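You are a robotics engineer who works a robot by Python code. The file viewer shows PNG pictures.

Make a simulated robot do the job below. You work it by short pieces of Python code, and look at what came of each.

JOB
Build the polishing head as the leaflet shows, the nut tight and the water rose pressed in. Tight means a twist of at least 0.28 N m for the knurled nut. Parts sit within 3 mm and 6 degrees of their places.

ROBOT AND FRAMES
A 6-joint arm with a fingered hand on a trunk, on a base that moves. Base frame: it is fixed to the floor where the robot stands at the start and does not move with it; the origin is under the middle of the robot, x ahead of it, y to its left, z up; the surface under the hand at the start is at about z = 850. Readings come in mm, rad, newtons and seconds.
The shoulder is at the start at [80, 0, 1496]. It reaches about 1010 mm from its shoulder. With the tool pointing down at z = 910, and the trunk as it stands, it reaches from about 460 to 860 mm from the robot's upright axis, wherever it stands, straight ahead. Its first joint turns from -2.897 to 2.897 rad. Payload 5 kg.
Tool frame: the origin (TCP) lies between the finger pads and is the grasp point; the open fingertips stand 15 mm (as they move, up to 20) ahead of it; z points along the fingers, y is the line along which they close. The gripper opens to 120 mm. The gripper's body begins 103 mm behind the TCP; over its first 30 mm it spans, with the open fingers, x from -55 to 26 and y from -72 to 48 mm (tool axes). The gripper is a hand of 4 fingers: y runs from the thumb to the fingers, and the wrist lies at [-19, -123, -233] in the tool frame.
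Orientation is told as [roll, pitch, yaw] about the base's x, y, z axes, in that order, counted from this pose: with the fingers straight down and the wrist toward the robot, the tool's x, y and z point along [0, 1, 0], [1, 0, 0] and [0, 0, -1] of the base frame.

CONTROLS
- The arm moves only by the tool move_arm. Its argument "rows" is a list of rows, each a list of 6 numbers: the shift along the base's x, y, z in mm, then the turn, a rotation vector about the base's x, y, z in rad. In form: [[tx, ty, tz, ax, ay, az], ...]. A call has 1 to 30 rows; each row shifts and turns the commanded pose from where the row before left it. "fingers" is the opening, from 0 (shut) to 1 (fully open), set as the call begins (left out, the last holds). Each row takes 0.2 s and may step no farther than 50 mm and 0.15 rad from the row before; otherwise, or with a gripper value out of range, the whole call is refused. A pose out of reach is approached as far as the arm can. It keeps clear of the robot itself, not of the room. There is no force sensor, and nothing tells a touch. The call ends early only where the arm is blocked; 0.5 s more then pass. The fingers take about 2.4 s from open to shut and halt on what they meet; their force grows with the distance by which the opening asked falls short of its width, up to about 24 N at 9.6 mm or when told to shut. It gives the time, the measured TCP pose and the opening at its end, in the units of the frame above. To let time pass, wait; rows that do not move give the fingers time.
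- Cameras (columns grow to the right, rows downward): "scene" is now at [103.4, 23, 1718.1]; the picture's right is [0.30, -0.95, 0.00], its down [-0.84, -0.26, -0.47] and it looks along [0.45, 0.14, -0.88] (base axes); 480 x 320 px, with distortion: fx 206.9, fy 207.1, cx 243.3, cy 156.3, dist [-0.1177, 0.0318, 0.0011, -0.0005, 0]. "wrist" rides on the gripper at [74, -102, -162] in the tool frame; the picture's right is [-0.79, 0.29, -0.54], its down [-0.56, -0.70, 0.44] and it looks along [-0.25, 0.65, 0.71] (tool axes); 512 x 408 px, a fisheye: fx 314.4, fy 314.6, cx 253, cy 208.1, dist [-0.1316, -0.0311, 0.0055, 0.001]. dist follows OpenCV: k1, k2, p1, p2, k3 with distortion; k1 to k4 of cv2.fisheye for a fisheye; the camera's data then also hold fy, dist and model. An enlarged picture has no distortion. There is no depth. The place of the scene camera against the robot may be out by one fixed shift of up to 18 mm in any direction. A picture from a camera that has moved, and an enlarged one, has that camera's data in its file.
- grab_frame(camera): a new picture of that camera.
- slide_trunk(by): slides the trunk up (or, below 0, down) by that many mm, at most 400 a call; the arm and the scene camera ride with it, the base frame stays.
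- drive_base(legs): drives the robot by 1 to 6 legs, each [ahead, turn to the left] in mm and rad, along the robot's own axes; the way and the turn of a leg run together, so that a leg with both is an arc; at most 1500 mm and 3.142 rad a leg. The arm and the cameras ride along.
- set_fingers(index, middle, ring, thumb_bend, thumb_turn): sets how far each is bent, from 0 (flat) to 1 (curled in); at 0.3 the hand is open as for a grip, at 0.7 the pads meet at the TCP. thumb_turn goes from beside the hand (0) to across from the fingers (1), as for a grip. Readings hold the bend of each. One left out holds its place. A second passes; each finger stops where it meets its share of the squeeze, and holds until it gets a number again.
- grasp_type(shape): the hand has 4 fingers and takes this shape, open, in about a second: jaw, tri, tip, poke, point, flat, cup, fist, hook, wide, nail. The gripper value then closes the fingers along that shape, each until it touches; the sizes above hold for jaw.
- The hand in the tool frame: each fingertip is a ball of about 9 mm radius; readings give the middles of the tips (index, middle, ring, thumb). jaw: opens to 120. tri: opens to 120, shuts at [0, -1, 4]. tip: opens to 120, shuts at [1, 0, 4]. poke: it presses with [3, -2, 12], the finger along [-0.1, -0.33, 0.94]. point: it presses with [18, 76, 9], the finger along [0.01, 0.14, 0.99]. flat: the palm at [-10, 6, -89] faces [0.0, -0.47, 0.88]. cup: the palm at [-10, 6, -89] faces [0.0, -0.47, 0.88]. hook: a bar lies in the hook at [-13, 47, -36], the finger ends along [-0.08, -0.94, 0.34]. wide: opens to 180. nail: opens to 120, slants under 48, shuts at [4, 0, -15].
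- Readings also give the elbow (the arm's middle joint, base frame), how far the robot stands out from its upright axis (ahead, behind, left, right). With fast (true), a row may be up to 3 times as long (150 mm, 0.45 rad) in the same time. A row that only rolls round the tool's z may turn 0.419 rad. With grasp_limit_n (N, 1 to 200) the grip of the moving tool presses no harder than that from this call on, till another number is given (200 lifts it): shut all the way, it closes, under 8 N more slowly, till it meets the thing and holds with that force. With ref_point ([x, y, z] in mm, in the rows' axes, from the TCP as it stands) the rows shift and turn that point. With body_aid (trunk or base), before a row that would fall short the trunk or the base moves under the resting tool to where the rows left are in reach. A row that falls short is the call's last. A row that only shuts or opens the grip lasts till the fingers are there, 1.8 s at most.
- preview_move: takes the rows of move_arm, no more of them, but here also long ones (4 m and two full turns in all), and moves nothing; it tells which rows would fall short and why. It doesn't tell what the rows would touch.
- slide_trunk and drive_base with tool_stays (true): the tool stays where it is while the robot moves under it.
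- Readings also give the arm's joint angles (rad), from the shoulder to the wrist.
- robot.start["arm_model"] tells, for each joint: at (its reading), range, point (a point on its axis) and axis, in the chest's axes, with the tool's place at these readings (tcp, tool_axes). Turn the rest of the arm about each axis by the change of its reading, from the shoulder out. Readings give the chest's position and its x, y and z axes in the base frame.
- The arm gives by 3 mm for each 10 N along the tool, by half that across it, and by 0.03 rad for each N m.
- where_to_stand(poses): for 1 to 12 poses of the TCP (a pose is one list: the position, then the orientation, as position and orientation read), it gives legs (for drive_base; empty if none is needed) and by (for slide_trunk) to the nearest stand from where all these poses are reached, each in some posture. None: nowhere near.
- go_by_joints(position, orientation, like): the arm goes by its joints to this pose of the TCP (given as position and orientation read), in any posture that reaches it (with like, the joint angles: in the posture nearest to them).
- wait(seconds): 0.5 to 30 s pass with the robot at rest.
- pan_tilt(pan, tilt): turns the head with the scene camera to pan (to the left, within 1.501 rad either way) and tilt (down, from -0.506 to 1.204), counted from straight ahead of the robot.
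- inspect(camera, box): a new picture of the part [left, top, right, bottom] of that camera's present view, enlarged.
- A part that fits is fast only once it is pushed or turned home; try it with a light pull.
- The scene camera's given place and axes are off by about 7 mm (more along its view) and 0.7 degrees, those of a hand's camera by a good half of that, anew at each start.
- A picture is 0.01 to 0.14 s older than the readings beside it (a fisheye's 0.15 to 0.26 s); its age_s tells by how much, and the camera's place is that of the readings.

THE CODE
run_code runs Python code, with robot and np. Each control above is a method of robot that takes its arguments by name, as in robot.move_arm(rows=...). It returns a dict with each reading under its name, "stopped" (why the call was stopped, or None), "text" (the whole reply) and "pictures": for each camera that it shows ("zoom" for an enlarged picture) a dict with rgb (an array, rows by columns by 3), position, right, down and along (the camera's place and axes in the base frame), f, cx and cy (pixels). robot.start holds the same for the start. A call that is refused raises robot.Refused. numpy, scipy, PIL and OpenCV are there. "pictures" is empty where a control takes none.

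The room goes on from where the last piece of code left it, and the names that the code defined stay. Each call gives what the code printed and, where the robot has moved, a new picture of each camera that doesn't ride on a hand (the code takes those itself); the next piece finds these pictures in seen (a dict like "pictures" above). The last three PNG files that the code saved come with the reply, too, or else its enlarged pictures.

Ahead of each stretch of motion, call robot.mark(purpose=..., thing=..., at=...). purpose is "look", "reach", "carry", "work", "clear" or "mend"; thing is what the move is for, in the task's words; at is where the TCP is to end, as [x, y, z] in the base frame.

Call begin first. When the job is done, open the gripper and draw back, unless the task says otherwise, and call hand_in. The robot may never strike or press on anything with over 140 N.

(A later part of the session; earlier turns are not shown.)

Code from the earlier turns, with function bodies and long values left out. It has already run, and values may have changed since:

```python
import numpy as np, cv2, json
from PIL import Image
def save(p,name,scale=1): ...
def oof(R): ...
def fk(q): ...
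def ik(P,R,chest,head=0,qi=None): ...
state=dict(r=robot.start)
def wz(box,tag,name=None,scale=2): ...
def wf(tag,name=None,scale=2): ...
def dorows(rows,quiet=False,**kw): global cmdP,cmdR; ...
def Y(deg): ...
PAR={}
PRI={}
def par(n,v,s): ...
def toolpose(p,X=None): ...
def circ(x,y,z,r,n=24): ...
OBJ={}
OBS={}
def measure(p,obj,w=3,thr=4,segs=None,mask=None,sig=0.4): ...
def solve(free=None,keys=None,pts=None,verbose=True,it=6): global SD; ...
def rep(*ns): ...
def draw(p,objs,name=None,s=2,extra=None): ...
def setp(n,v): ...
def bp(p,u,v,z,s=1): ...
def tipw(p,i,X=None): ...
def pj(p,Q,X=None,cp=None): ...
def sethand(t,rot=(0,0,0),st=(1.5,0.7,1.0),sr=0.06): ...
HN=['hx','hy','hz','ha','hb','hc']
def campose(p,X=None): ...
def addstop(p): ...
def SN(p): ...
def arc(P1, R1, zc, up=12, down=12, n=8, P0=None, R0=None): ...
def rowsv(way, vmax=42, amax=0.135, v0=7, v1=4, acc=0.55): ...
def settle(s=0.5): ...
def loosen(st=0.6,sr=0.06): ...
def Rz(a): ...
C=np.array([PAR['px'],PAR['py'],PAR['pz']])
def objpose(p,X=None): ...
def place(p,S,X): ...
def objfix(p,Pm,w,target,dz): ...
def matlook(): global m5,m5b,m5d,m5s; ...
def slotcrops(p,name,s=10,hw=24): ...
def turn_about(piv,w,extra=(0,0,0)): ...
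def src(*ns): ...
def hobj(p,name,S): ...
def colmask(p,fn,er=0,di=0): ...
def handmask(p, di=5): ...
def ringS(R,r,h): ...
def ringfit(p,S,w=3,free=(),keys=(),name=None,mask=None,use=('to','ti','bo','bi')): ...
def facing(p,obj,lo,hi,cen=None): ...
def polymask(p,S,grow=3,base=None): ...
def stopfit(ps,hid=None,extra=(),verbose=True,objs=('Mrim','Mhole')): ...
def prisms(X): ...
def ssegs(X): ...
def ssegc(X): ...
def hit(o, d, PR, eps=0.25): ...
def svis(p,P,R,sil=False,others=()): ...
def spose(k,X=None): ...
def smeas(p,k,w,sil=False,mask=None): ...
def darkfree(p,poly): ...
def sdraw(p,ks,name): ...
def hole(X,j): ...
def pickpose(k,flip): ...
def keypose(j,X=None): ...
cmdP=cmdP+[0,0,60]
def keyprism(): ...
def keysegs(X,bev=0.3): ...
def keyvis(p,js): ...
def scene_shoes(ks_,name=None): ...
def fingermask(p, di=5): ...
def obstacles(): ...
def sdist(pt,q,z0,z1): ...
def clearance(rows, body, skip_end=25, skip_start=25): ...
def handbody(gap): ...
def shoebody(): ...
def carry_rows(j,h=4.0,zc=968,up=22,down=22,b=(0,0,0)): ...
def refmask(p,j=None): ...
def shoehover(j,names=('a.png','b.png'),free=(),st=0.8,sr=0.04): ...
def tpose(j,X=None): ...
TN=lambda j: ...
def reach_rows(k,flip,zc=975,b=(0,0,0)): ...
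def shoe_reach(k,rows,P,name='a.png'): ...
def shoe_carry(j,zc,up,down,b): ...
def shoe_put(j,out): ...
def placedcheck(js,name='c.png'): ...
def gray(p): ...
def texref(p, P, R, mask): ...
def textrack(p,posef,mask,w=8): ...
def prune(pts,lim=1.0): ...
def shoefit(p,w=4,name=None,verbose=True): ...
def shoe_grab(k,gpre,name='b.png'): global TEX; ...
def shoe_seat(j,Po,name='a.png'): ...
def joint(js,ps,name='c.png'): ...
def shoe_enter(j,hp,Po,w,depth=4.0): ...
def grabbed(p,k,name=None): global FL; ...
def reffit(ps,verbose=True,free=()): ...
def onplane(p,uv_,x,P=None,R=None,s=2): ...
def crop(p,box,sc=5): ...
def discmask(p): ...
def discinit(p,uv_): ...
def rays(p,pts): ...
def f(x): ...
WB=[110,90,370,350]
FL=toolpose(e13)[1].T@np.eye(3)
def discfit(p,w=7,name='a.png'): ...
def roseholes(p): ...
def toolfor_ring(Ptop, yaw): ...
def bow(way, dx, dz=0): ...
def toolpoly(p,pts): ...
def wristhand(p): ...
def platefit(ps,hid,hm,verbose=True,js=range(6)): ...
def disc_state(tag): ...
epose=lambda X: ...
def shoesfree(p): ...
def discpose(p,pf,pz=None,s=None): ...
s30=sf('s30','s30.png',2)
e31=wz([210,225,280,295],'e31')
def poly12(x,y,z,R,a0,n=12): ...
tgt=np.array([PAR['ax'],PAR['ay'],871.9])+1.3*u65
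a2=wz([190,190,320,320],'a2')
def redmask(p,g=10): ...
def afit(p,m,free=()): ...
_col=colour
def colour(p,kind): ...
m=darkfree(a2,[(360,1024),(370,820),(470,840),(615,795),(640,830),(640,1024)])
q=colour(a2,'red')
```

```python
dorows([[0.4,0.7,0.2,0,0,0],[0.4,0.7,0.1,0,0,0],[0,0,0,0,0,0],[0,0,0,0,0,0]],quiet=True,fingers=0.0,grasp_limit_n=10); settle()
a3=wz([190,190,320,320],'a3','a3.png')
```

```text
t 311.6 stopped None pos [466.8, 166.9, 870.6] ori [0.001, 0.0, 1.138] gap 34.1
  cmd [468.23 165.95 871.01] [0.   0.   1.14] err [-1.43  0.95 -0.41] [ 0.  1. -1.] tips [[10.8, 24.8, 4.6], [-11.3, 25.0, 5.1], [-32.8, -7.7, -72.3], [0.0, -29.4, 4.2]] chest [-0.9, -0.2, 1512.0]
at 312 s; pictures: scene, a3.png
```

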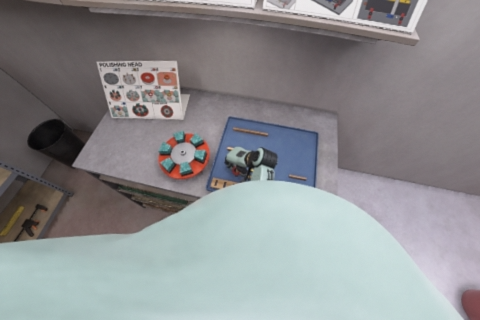

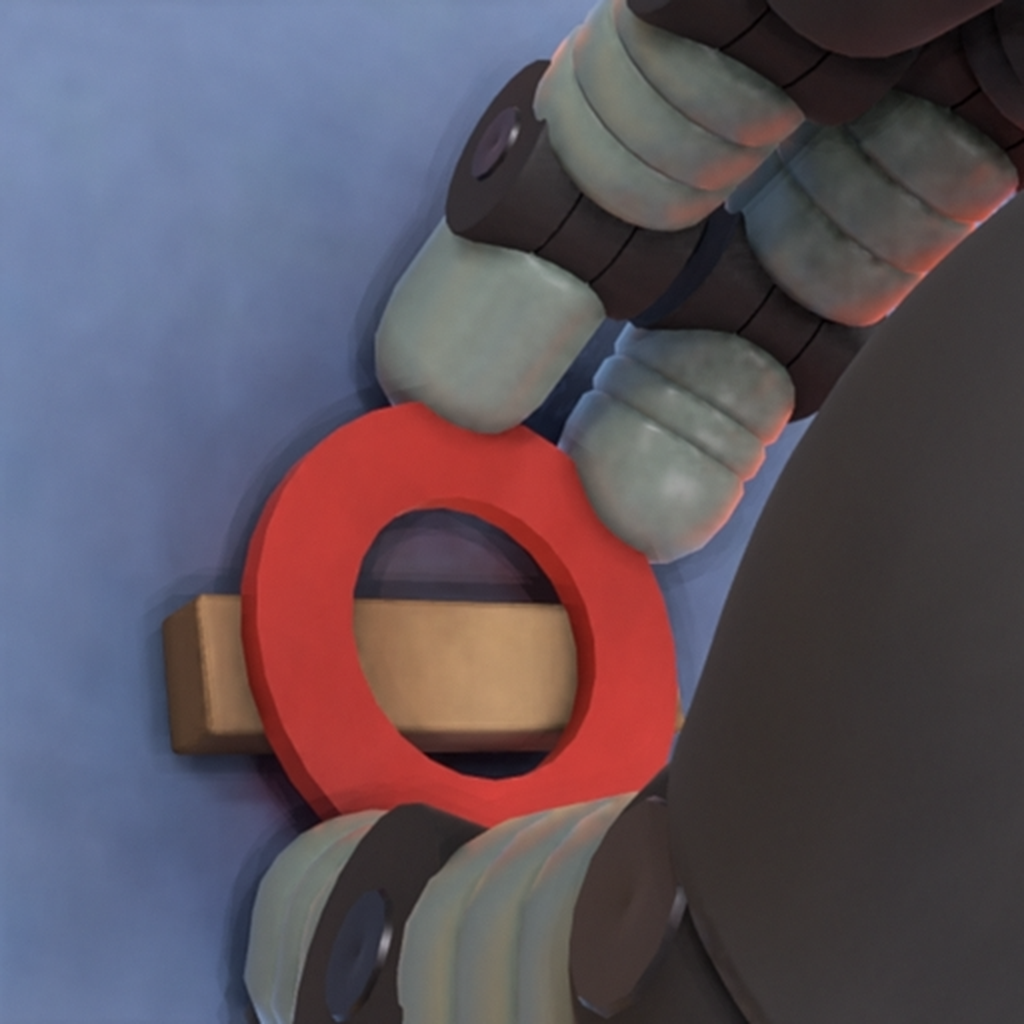

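```python
print({k:round(v,2) for k,v in PAR.items() if k in('oR','or','oz','oh')})
FL=np.diag([1.,-1.,-1.]) if False else FL
print(FL)
WS=ringS(PAR['aR'],PAR['ar'],3.05)
def silfit(p,S,kind,m,ws=(10,5,2.5),name=None,free=(),keys=(),verbose=True):
    q=colour(p,kind)
    for w in ws:
        P,R=objpose(p); cp=campose(p)[0]; ks=[]
        for n in ('to','ti','bo','bi'):
            hobj(p,'h_'+n,S[n]); W=place(p,S[n],PAR).mean(1); rad=W-P; rad-=np.outer(rad@R[:,2],R[:,2]); rad/=np.linalg.norm(rad,axis=1)[:,None]
            v=cp-W; v-=np.outer(v@R[:,2],R[:,2]); v/=np.linalg.norm(v,axis=1)[:,None]; c=(rad*v).sum(1)
            segs=np.where({'to':c<-0.1,'bo':c>0.15,'ti':c>0.3,'bi':c<-0.45}[n])[0]
            measure(q,'h_'+n,w=w,segs=segs,mask=m,thr=15); ks.append((p['i'],'h_'+n))
        solve(HN+list(free),ks+list(keys),[],verbose=verbose and w==ws[-1])
    if name: draw(p,['h_to','h_ti','h_bo','h_bi']+[k[1] for k in keys if k[0]==p['i']],name,2)
    for k in ks: del OBS[k]
    if verbose: rep(*HN)
addstop(a3)
Pw=np.array([PAR['ax'],PAR['ay'],PAR['az']])
P,R=toolpose(a3); sethand(R.T@(Pw-P)+[0,0,0],(0,0,0),st=(2,2,2),sr=0.1); PRI['hc']=(0,0.001)
mW=darkfree(a3,[(310,1024),(320,805),(470,815),(640,780),(680,770),(680,1024)])&darkfree(a3,[(400,380),(415,415),(480,445),(530,435),(565,465),(590,520),(650,570),(680,560),(600,400)])
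silfit(a3,WS,'red',mW,name='a3.png'); P,R=objpose(a3); print(P,R[:,2],toolpose(a3)[0])
```

```text
{'oz': 869.27, 'oR': 23.97, 'or': 12.67, 'oh': 13.0}
[[-0.09  1.    0.  ]
 [ 1.    0.09  0.  ]
 [ 0.    0.   -1.  ]]
a3/h_to:8,0.27 a3/h_ti:9,0.73 a3/h_bo:8,0.24 a3/h_bi:9,0.56
hx=-0.43(0.13)  hy=-0.20(0.20)  hz=5.92(0.33)  ha=0.0090(0.0042)  hb=-0.0090(0.0040)  hc=-0.0000(0.0010)
[466.99 166.37 865.33] [-0.01  0.01  1.  ] [466.68 166.73 871.25]
at 312 s; pictures: a3.png
```

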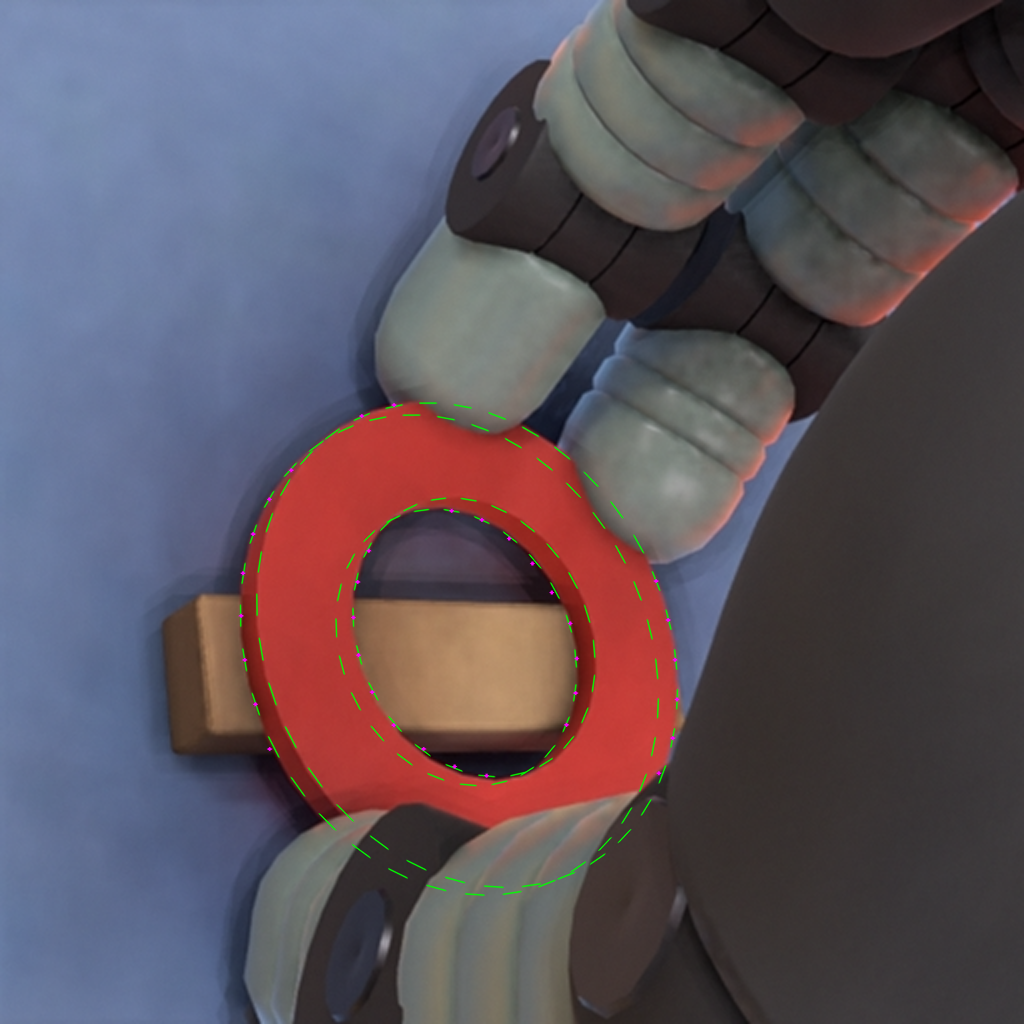

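```python
Pt,Rt=toolfor_ring([C[0],C[1],913.6+4+3],65.25); print(Pt,oof(Rt))
Rt=Y(65.25); Pt=Pt+[-0.2,-1.6,-0.3]
way=bow(arc(Pt,Rt,962,up=14,down=18),10)
rows=rowsv(way,v0=5); print(robot.preview_move(rows=rows)['text'])
P=cmdP.copy()
for w in rows: P=P+w[:3]; print(np.round(P),end=' ')
robot.mark(purpose='carry',thing='red washer',at=[float(Pt[0]),float(Pt[1]),914.5])
dorows(rows,quiet=True); settle()
a4=wz(WB,'a4','a4.png'); a4f=wf('a4f'); a4z=wz([190,190,320,320],'a4z','a4z.png')
```

```text
[459.24 426.42 926.52] [ 0.01 -0.01  1.14]
every row is in reach
fingertips at the last pose, as now bent (base frame): [[459.0, 454.0, 921.0], [479.0, 444.0, 921.0], [486.0, 405.0, 998.0], [446.0, 399.0, 922.0]]
[468. 166. 878.] [469. 168. 891.] [471. 177. 915.] [474. 208. 939.] [475. 245. 952.] [474. 284. 960.] [471. 322. 964.] [467. 362. 964.] [462. 398. 959.] [460. 419. 950.] [459. 425. 939.] [459. 425. 931.] [459. 425. 926.] t 315.2 stopped None pos [459.3, 426.3, 926.1] ori [0.001, 0.002, 1.137] gap 33.8
  cmd [459.04 424.82 926.22] [0.   0.   1.14] err [ 0.26  1.48 -0.12] [-1.  2. -2.] tips [[11.5, 26.0, 4.1], [-11.3, 25.0, 5.1], [-33.1, -5.2, -78.4], [0.0, -29.4, 4.2]] chest [-0.4, 0.1, 1512.0]
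at 315 s; pictures: scene, a4.png, a4z.png
```

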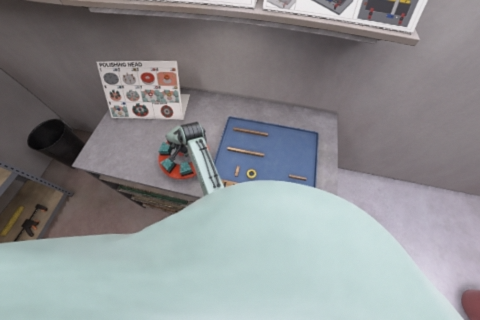

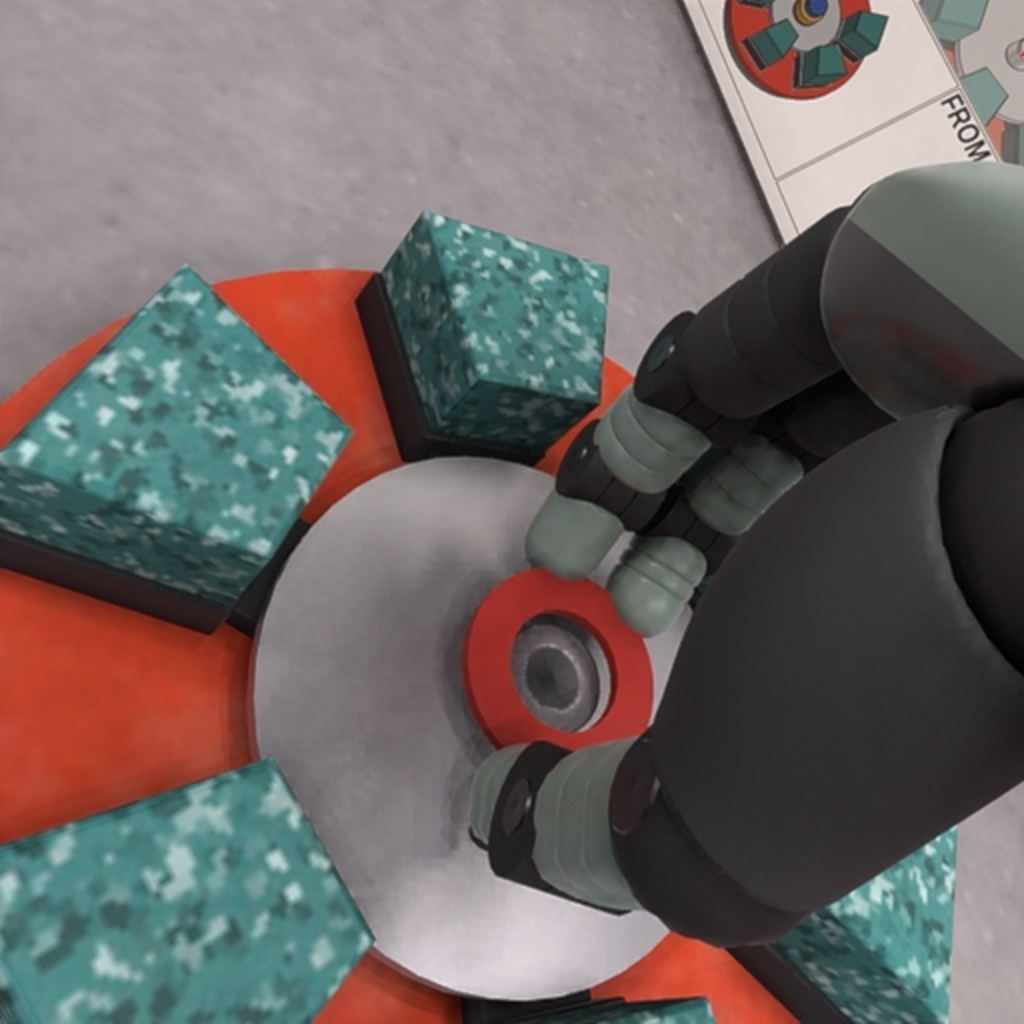

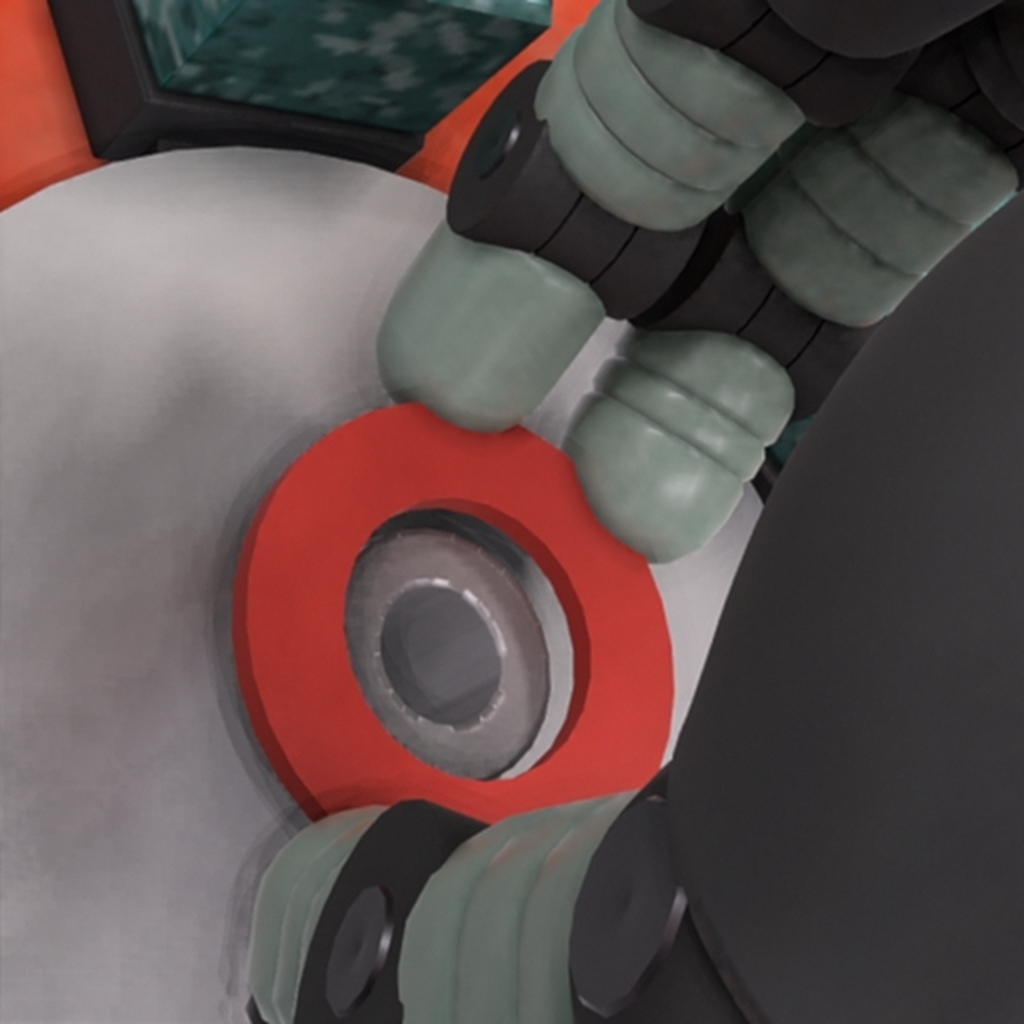

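```python
loosen(0.8,0.06); PRI['hc']=(0,0.001)
silfit(a4z,WS,'red',mW,name=None)
ks=platefit([a4,a4f],[OBJ['Eto'](PAR)],wristhand,verbose=False)
measure(a4z,'spi',w=3,thr=3); measure(a4z,'spo',w=3,segs=facing(a4z,'spo',-1,-0.3),thr=3)
solve(SN(a4),ks+[(a4z['i'],'spi'),(a4z['i'],'spo')],[],verbose=True); rep(*SN(a4))
for k in ks: del OBS[k]
draw(a4z,['h_to','h_ti','h_bo','h_bi','spi','spo'],'a4z.png',2)
P,R=objpose(a4z); print('washer top',P,'normal',np.round(R[:,2],3),'tool',toolpose(a4z)[0],'spindle',OBJ['spi'](PAR).mean((0,1)))
```

```text
a4z/h_to:8,0.19 a4z/h_ti:9,0.31 a4z/h_bo:10,0.29 a4z/h_bi:9,1.05
hx=-0.34(0.10)  hy=-0.15(0.16)  hz=6.92(0.27)  ha=-0.0438(0.0038)  hb=-0.0163(0.0039)  hc=-0.0000(0.0010)
a4/Mrim:7,0.30 a4/ts1:39,0.70 a4/ts2:42,0.41 a4/ts3:13,0.20 a4/ts4:8,0.48 a4/ts5:14,0.29 a4f/Mrim:3,0.34 a4f/Mrimb:1,2.16 a4f/ts1:20,0.74 a4f/ts2:16,1.10 a4f/ts3:6,1.09 a4f/ts4:3,0.45 a4f/ts5:4,0.89 a4z/spi:11,0.30 a4z/spo:5,1.47
s315.2x=0.27(0.05)  s315.2y=-0.22(0.04)  s315.2z=0.11(0.08)  s315.2a=0.0026(0.0008)  s315.2b=-0.0017(0.0009)  s315.2c=-0.0027(0.0005)
washer top [459.33 426.1  919.15] normal [-0.04 -0.03  1.  ] tool [459.08 426.37 926.07] spindle [459.52 426.13 913.62]
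at 315 s; pictures: a4z.png
```

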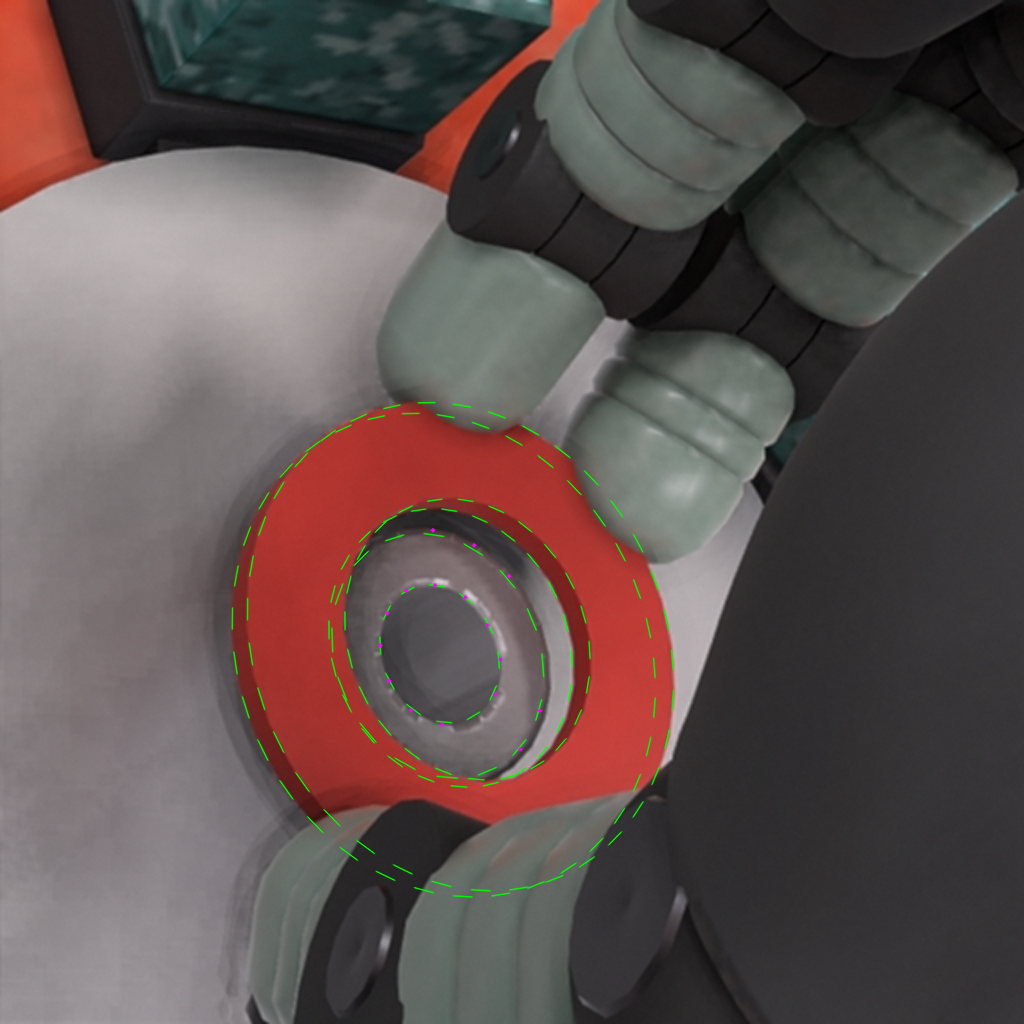

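```python
dorows([[0.15,0,-2,0,0,0],[0,0,-2.5,0,0,0],[0,0,-2.8,0,0,0],[0,0,-2.5,0,0,0],[0,0,-1.5,0,0,0]],quiet=True); settle()
a5=wz([190,190,320,320],'a5'); loosen(0.8,0.06); PRI['hc']=(0,0.001)
silfit(a5,WS,'red',mW,name='a5.png'); P,R=objpose(a5); print(P,np.round(R[:,2],3))
```

```text
t 316.9 stopped None pos [459.9, 426.5, 914.5] ori [0.001, 0.0, 1.137] gap 33.7
  cmd [459.19 424.82 914.92] [0.   0.   1.14] err [ 0.71  1.68 -0.42] [ 0.  1. -2.] tips [[10.9, 25.0, 5.3], [-11.3, 25.0, 5.1], [-33.1, -5.2, -78.4], [0.0, -29.4, 4.2]] chest [-0.5, -0.0, 1512.0]
a5/h_to:8,0.12 a5/h_ti:9,0.18 a5/h_bo:10,0.06
hx=-0.28(0.10)  hy=-0.32(0.17)  hz=6.95(0.27)  ha=-0.0398(0.0054)  hb=-0.0166(0.0040)  hc=0.0000(0.0010)
[460.16 426.19 907.33] [-0.03 -0.03  1.  ]
at 317 s; pictures: scene, a5.png
```

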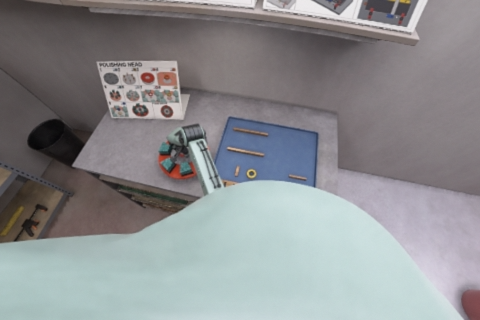

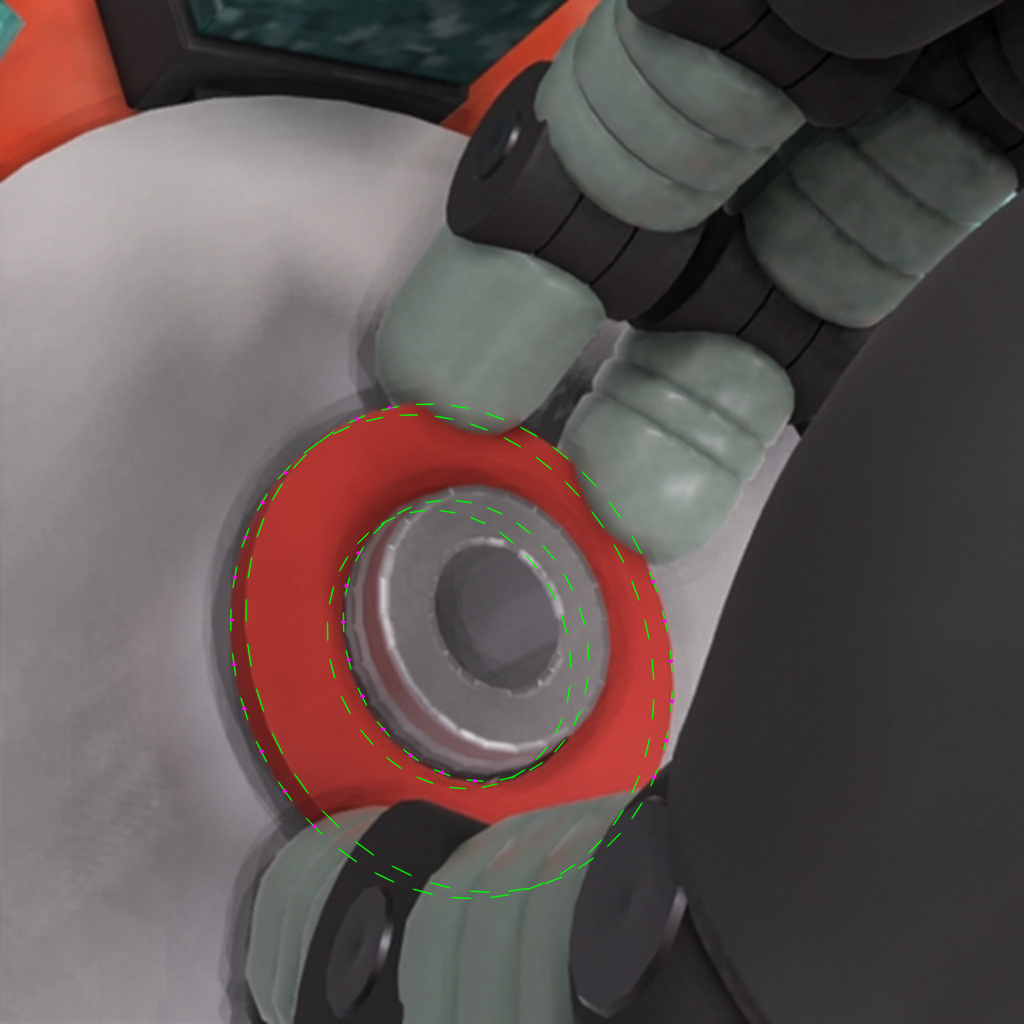

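```python
robot.mark(purpose='clear',thing='red washer',at=[459.5,426.,950.])
dorows([[0,0,0,0,0,0]],quiet=True,fingers=0.45); settle()
a6=wz([190,190,320,320],'a6')
draw(a6,[circ(C[0],C[1],901,22,36),'spo'],'a6.png',2);
```

```text
t 318.9 stopped None pos [460.0, 426.5, 914.3] ori [-0.001, 0.0, 1.137] gap 54.9
  cmd [459.19 424.82 914.92] [0.   0.   1.14] err [ 0.81  1.68 -0.62] [-0. -1. -2.] tips [[10.4, 36.1, 5.5], [-10.9, 37.0, 4.5], [-32.9, -8.4, -66.2], [-0.4, -36.5, 4.5]] chest [-0.5, 0.1, 1512.0]
at 319 s; pictures: scene, a6.png
```

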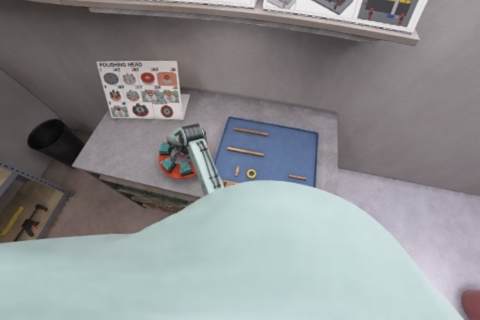

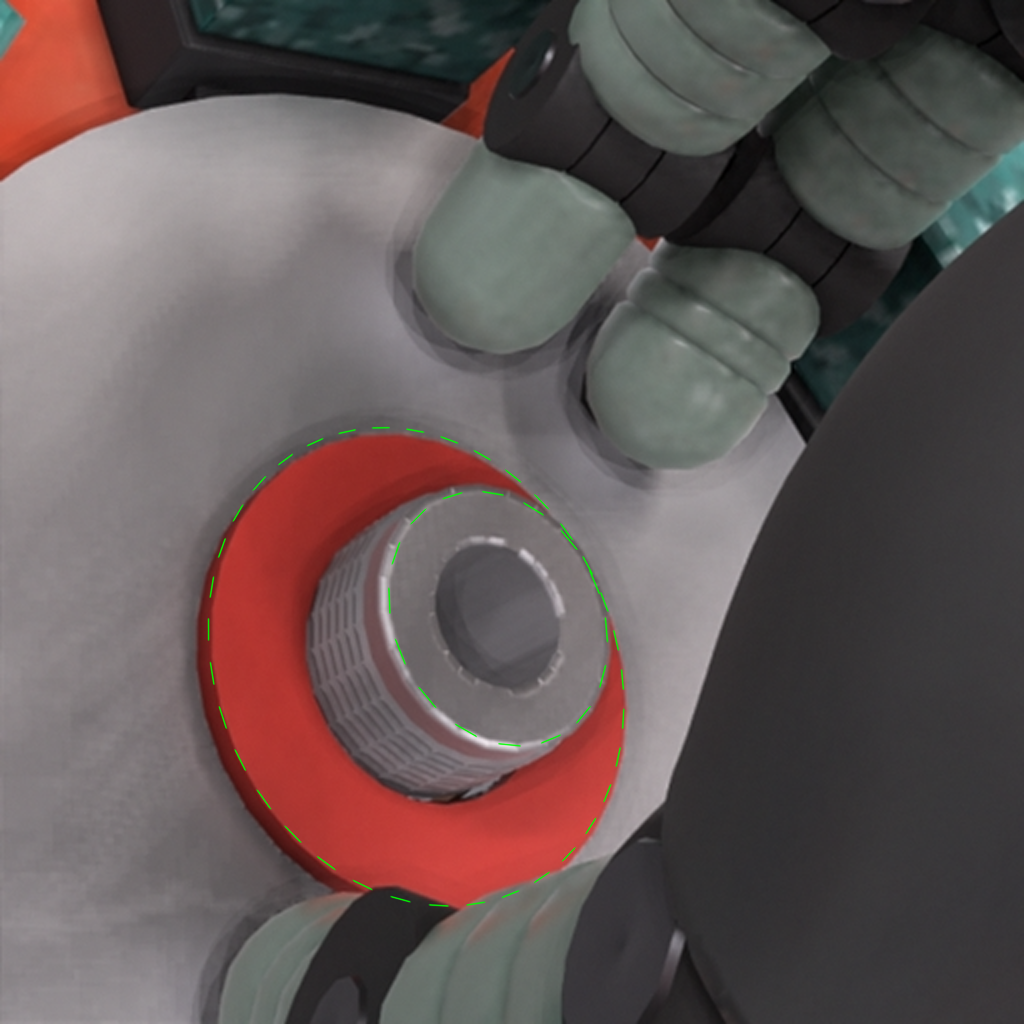

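```python
a7=wz([222,240,292,310],'a7')
measure(a7,'spi',w=6,thr=3); measure(a7,'spo',w=6,segs=facing(a7,'spo',-1,-0.3),thr=3); solve(SN(a7),[(a7['i'],'spi'),(a7['i'],'spo')],[],verbose=True)
def unwrap(p,r=12.1,span=75,z0=898,z1=915,k=40):
    cp=campose(p)[0]; a0=np.arctan2(*(cp-C)[1::-1]); a=a0+np.radians(np.linspace(-span,span,int(2*span*np.pi/180*r*k)))
    z=np.linspace(z1,z0,int((z1-z0)*k)); A_,Z_=np.meshgrid(a,z)
    Q=np.stack([C[0]+r*np.cos(A_),C[1]+r*np.sin(A_),Z_],-1).reshape(-1,3); uv=pj(p,Q).reshape(*A_.shape,2).astype(np.float32)
    return cv2.remap(p['rgb'],uv[...,0],uv[...,1],cv2.INTER_CUBIC)
U=unwrap(a7); U=np.clip((U.astype(float)-50)*2.2,0,255).astype(np.uint8); Image.fromarray(U).save('u1.png'); save(a7,'a7.png',2)
U=unwrap(e31); U=np.clip((U.astype(float)-50)*2.8,0,255).astype(np.uint8); Image.fromarray(U).save('u2.png')
```

```text
a7/spi:18,0.33 a7/spo:13,4.15
at 319 s; pictures: u1.png, a7.png, u2.png
```

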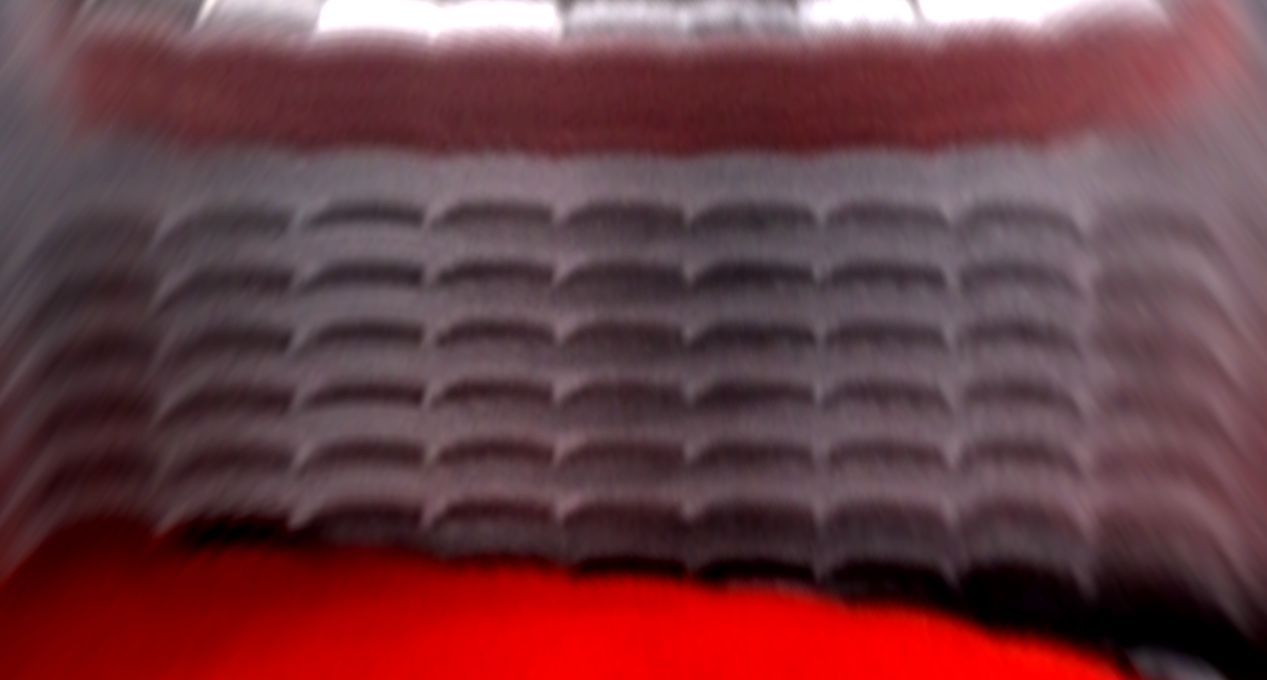

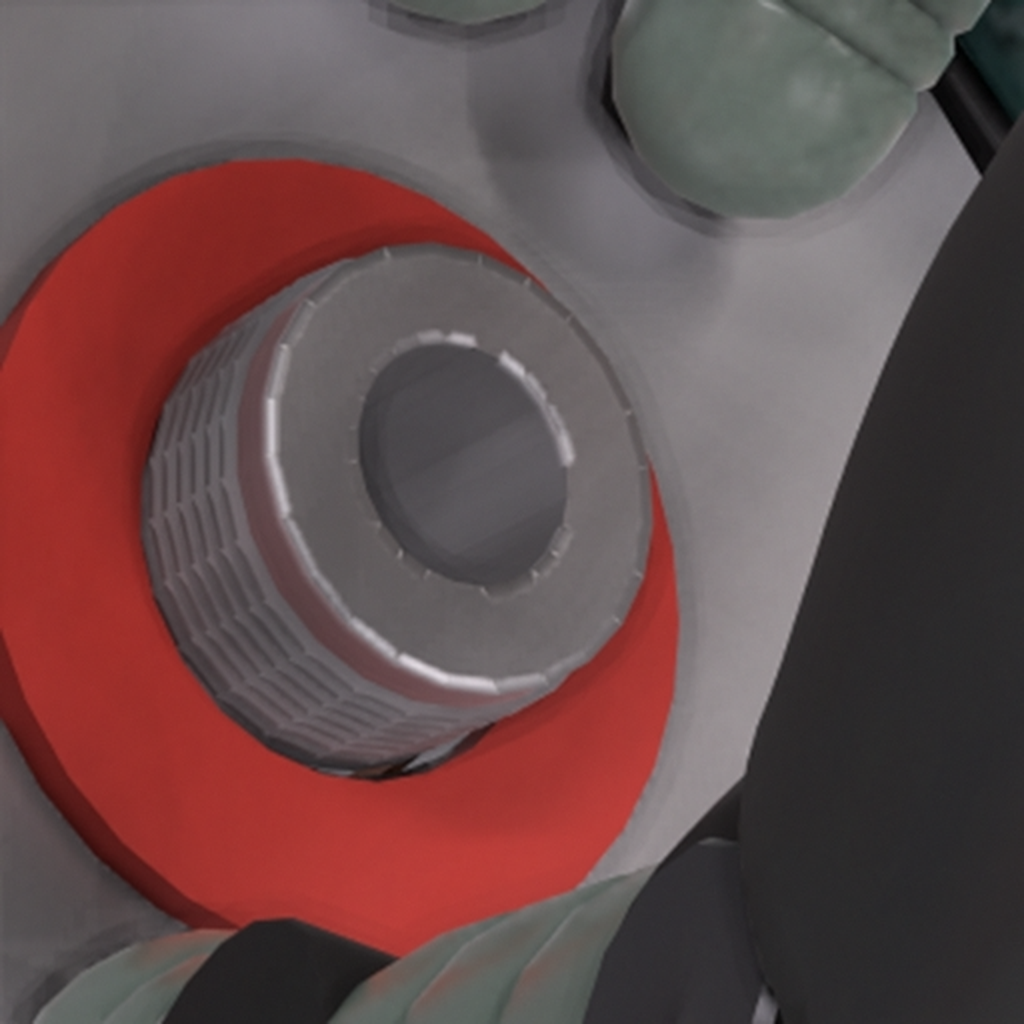

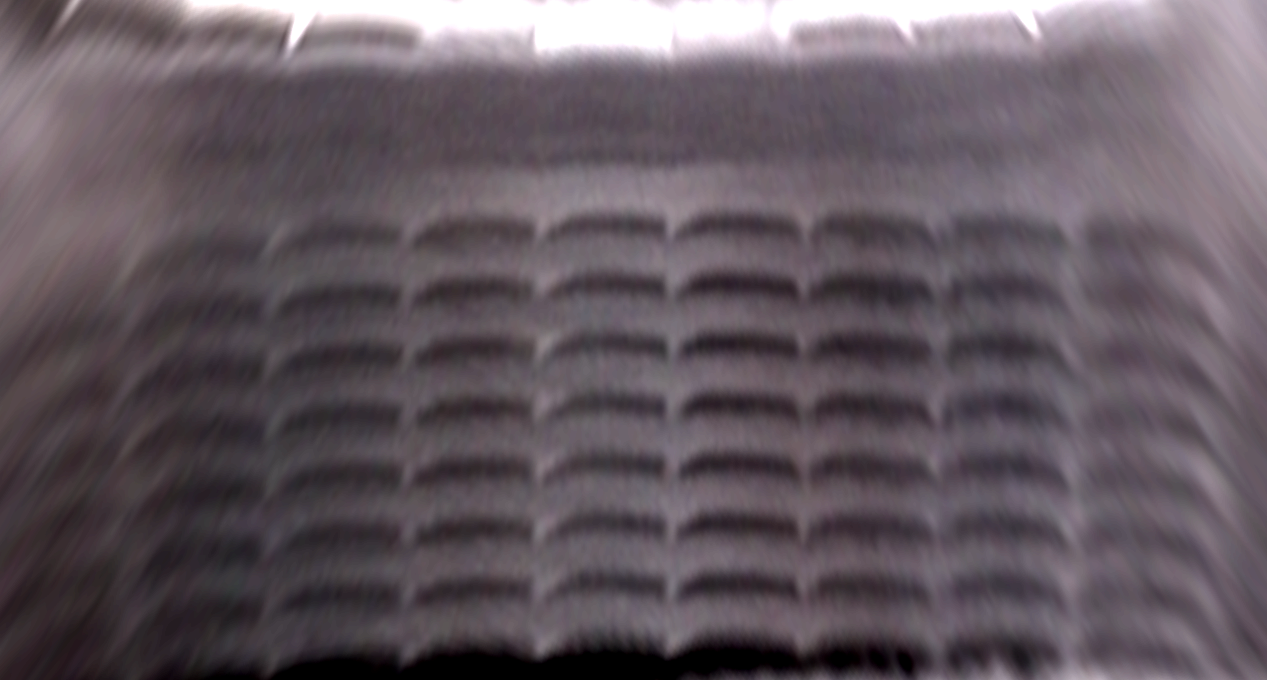

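```python
def yawrows(y0,y1,step=7.0):
    n=int(np.ceil(abs(y1-y0)/step)); return [[0,0,0,0,0,float(np.radians(y1-y0)/n)]]*n
for y1 in (200,-100):
    rows=yawrows(65.25,y1); t=robot.preview_move(rows=rows)['text']; print(y1,len(rows),(y1-65.25)/len(rows),t[:900]); print()
print(state['r']['joint angles'],state['r']['elbow'])
print([ (j['range']) for j in robot.start['arm_model']['joints']] if 'joints' in robot.start['arm_model'] else robot.start['arm_model'])
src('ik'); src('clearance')
```

```text
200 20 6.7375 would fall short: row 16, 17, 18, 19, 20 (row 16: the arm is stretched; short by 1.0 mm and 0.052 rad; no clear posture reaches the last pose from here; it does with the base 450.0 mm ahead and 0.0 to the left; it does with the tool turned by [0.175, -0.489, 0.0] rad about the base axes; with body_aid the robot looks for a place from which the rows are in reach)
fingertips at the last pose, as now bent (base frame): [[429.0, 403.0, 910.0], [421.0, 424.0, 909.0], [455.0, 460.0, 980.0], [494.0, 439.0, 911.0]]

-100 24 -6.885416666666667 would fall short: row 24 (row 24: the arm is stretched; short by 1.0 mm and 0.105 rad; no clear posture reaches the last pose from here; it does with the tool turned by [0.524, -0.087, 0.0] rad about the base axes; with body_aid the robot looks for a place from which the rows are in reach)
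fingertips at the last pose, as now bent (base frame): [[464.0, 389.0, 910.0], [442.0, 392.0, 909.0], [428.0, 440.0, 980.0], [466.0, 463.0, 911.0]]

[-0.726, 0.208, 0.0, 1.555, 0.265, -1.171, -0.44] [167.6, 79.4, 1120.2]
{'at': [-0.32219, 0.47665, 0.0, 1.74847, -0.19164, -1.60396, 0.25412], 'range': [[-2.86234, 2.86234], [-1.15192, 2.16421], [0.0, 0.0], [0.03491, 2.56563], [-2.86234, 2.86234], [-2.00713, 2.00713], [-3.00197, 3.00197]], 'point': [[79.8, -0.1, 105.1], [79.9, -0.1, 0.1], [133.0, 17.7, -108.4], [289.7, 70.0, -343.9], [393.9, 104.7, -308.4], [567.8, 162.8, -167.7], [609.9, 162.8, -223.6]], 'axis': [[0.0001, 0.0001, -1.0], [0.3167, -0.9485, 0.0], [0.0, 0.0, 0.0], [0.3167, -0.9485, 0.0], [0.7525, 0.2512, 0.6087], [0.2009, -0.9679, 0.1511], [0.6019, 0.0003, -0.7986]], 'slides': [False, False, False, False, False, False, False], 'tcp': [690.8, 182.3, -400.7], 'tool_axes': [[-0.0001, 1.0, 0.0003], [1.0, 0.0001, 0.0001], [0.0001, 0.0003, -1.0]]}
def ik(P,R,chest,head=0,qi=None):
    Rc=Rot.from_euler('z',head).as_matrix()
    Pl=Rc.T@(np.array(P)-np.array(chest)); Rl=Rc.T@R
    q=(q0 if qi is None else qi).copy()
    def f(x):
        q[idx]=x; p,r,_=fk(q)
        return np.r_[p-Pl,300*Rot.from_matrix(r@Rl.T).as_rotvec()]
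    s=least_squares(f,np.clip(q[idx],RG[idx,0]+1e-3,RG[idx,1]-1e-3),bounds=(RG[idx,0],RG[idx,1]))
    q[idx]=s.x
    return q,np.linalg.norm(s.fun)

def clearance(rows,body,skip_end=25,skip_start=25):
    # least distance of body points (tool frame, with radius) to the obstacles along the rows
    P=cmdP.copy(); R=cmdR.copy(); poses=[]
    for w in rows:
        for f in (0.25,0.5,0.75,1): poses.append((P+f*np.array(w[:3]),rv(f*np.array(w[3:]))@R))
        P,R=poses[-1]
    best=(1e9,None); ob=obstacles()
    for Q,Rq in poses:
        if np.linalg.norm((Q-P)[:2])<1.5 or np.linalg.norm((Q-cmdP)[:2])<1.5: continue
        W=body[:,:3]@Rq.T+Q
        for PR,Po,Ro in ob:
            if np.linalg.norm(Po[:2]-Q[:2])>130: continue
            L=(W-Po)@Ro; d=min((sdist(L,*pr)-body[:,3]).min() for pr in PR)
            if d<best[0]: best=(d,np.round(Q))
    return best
at 319 s; pictures: scene
```

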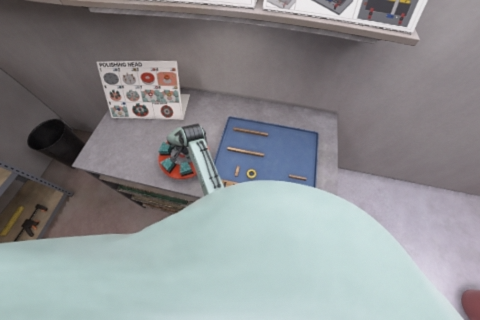

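```python
ch=np.array(state['r']['chest position']); qn=np.array(state['r']['joint angles'])
for ys in (np.arange(65,171,15),np.arange(50,-96,-15)):
    q=qn.copy()
    for y in ys:
        q,e=ik([C[0],C[1],918.],Y(y),ch,qi=q); p_,r_,pts=fk(q); print(y,np.round(q,2),round(e,1),np.round(np.array(pts)[[3,5]]+ch).tolist())
print('nut')
q=qn.copy()
for y in np.arange(50,171,15):
    q,e=ik([472.4,98.5,872.],Y(y),ch,qi=q); p_,r_,pts=fk(q); print(y,np.round(q,2),round(e,1),np.round(np.array(pts)[[3,5]]+ch).tolist())
s=dict(s30); s['dist']=np.array([-0.1177,0.0318,0.0011,-0.0005,0])
for uv in [(220,237),(365,238),(380,190)]: print(np.round(bp(s,*uv,851,2)))
```

```text
65 [-0.73  0.21  0.    1.56  0.26 -1.18 -0.44] 0.0 [[170.0, 80.0, 1122.0], [425.0, 306.0, 1151.0]]
80 [-0.67  0.26  0.    1.49  0.43 -1.26 -0.75] 0.0 [[191.0, 89.0, 1129.0], [457.0, 302.0, 1151.0]]
95 [-0.64  0.33  0.    1.38  0.55 -1.37 -1.03] 0.0 [[215.0, 101.0, 1140.0], [490.0, 305.0, 1151.0]]
110 [-0.62  0.42  0.    1.25  0.62 -1.49 -1.29] 0.0 [[242.0, 117.0, 1156.0], [520.0, 317.0, 1151.0]]
125 [-0.62  0.52  0.    1.09  0.65 -1.59 -1.54] 0.0 [[269.0, 137.0, 1177.0], [546.0, 337.0, 1151.0]]
140 [-0.64  0.62  0.    0.91  0.63 -1.68 -1.78] 0.0 [[295.0, 160.0, 1204.0], [566.0, 362.0, 1151.0]]
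155 [-0.66  0.75  0.    0.68  0.57 -1.72 -2.04] 0.0 [[319.0, 188.0, 1239.0], [579.0, 392.0, 1151.0]]
170 [-0.7   0.97  0.    0.21  0.48 -1.63 -2.35] 0.4 [[354.0, 231.0, 1316.0], [584.0, 424.0, 1151.0]]
50 [-0.79  0.17  0.    1.61  0.05 -1.14 -0.09] 0.0 [[156.0, 77.0, 1118.0], [395.0, 319.0, 1151.0]]
35 [-0.86  0.17  0.    1.61 -0.16 -1.16  0.27] 0.0 [[149.0, 81.0, 1117.0], [370.0, 340.0, 1151.0]]
20 [-0.93  0.19  0.    1.59 -0.36 -1.24  0.61] 0.0 [[148.0, 92.0, 1120.0], [351.0, 366.0, 1151.0]]
5 [-0.99  0.23  0.    1.53 -0.51 -1.35  0.91] 0.0 [[152.0, 111.0, 1125.0], [339.0, 396.0, 1151.0]]
-10 [-1.03  0.3   0.    1.43 -0.6  -1.49  1.18] 0.0 [[160.0, 135.0, 1135.0], [335.0, 428.0, 1151.0]]
-25 [-1.06  0.38  0.    1.31 -0.64 -1.62  1.44] 0.0 [[171.0, 163.0, 1148.0], [340.0, 461.0, 1151.0]]
-40 [-1.06  0.47  0.    1.16 -0.64 -1.74  1.68] 0.0 [[186.0, 192.0, 1167.0], [353.0, 490.0, 1151.0]]
-55 [-1.05  0.57  0.    0.99 -0.6  -1.83  1.94] 0.0 [[205.0, 221.0, 1191.0], [373.0, 516.0, 1151.0]]
-70 [-1.03  0.69  0.    0.78 -0.51 -1.88  2.2 ] 0.0 [[228.0, 248.0, 1223.0], [399.0, 535.0, 1151.0]]
-85 [-1.    0.83  0.    0.5  -0.39 -1.85  2.48] 0.0 [[256.0, 276.0, 1267.0], [429.0, 547.0, 1151.0]]
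nut
50 [ 0.02 -0.13  0.    1.82  0.51 -1.29 -0.94] 0.0 [[66.0, 0.0, 1103.0], [408.0, -8.0, 1105.0]]
65 [ 0.06 -0.05  0.    1.74  0.6  -1.44 -1.2 ] 0.0 [[97.0, -1.0, 1103.0], [438.0, -21.0, 1105.0]]
80 [ 0.07  0.03  0.    1.65  0.64 -1.59 -1.42] 0.0 [[129.0, -3.0, 1106.0], [470.0, -26.0, 1105.0]]
95 [ 0.05  0.11  0.    1.56  0.65 -1.73 -1.63] 0.0 [[161.0, -4.0, 1111.0], [503.0, -22.0, 1105.0]]
110 [ 0.02  0.18  0.    1.46  0.62 -1.85 -1.83] 0.0 [[191.0, -3.0, 1119.0], [533.0, -10.0, 1105.0]]
125 [-0.02  0.25  0.    1.37  0.57 -1.95 -2.04] 0.0 [[218.0, 3.0, 1127.0], [559.0, 9.0, 1105.0]]
140 [-0.07  0.31  0.    1.26  0.48 -2.01 -2.25] 9.4 [[240.0, 12.0, 1136.0], [579.0, 36.0, 1099.0]]
155 [-0.13  0.38  0.    1.11  0.37 -2.01 -2.49] 27.8 [[265.0, 25.0, 1149.0], [598.0, 69.0, 1084.0]]
170 [-0.19  0.46  0.    0.95  0.24 -2.01 -2.73] 38.9 [[292.0, 41.0, 1165.0], [616.0, 103.0, 1073.0]]
[558. 960. 851.]
[674. 550. 851.]
[850. 587. 851.]
at 319 s; pictures: none, as the robot has not moved
```

```python
YN=80.4; uN=np.array([np.cos(np.radians(YN)),np.sin(np.radians(YN)),0])
Pn=np.array([472.4+1.2,98.5+0.2,870.8])
way=bow(arc(Pn,Y(YN),958,up=32,down=22),18)
rows=rowsv(way,v0=7,v1=3); t=robot.preview_move(rows=rows)['text']; print(t)
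P=cmdP.copy()
for w in rows: P=P+w[:3]; print(np.round(P),end=' ')
assert t.startswith('every row')
robot.mark(purpose='reach',thing='knurled nut',at=[float(v) for v in Pn])
dorows(rows,quiet=True); settle()
k1=wz([190,190,320,320],'k1'); save(colour(k1,'yellow'),'k1y.png',1); draw(k1,['Nto','Nti'],'k1.png',2);
```

```text
every row is in reach
fingertips at the last pose, as now bent (base frame): [[469.0, 137.0, 865.0], [490.0, 135.0, 865.0], [505.0, 87.0, 936.0], [467.0, 64.0, 866.0]]
[459. 425. 924.] [459. 425. 943.] [464. 397. 956.] [471. 358. 960.] [477. 319. 961.] [482. 279. 959.] [485. 240. 955.] [486. 201. 950.] [485. 162. 941.] [480. 127. 926.] [476. 106. 906.] [474.  99. 891.] [474.  99. 880.] [474.  99. 874.] [474.  99. 871.] t 322.7 stopped None pos [475.0, 100.3, 871.3] ori [0.0, 0.0, 1.406] gap 54.5
  cmd [473.6  98.7 870.8] [0.  0.  1.4] err [1.4 1.6 0.5] [0. 0. 3.] tips [[10.4, 36.1, 5.5], [-11.4, 36.0, 5.0], [-32.9, -8.4, -66.2], [-0.4, -36.5, 4.5]] chest [-0.7, -0.0, 1512.0]
at 323 s; pictures: scene, k1y.png, k1.png
```

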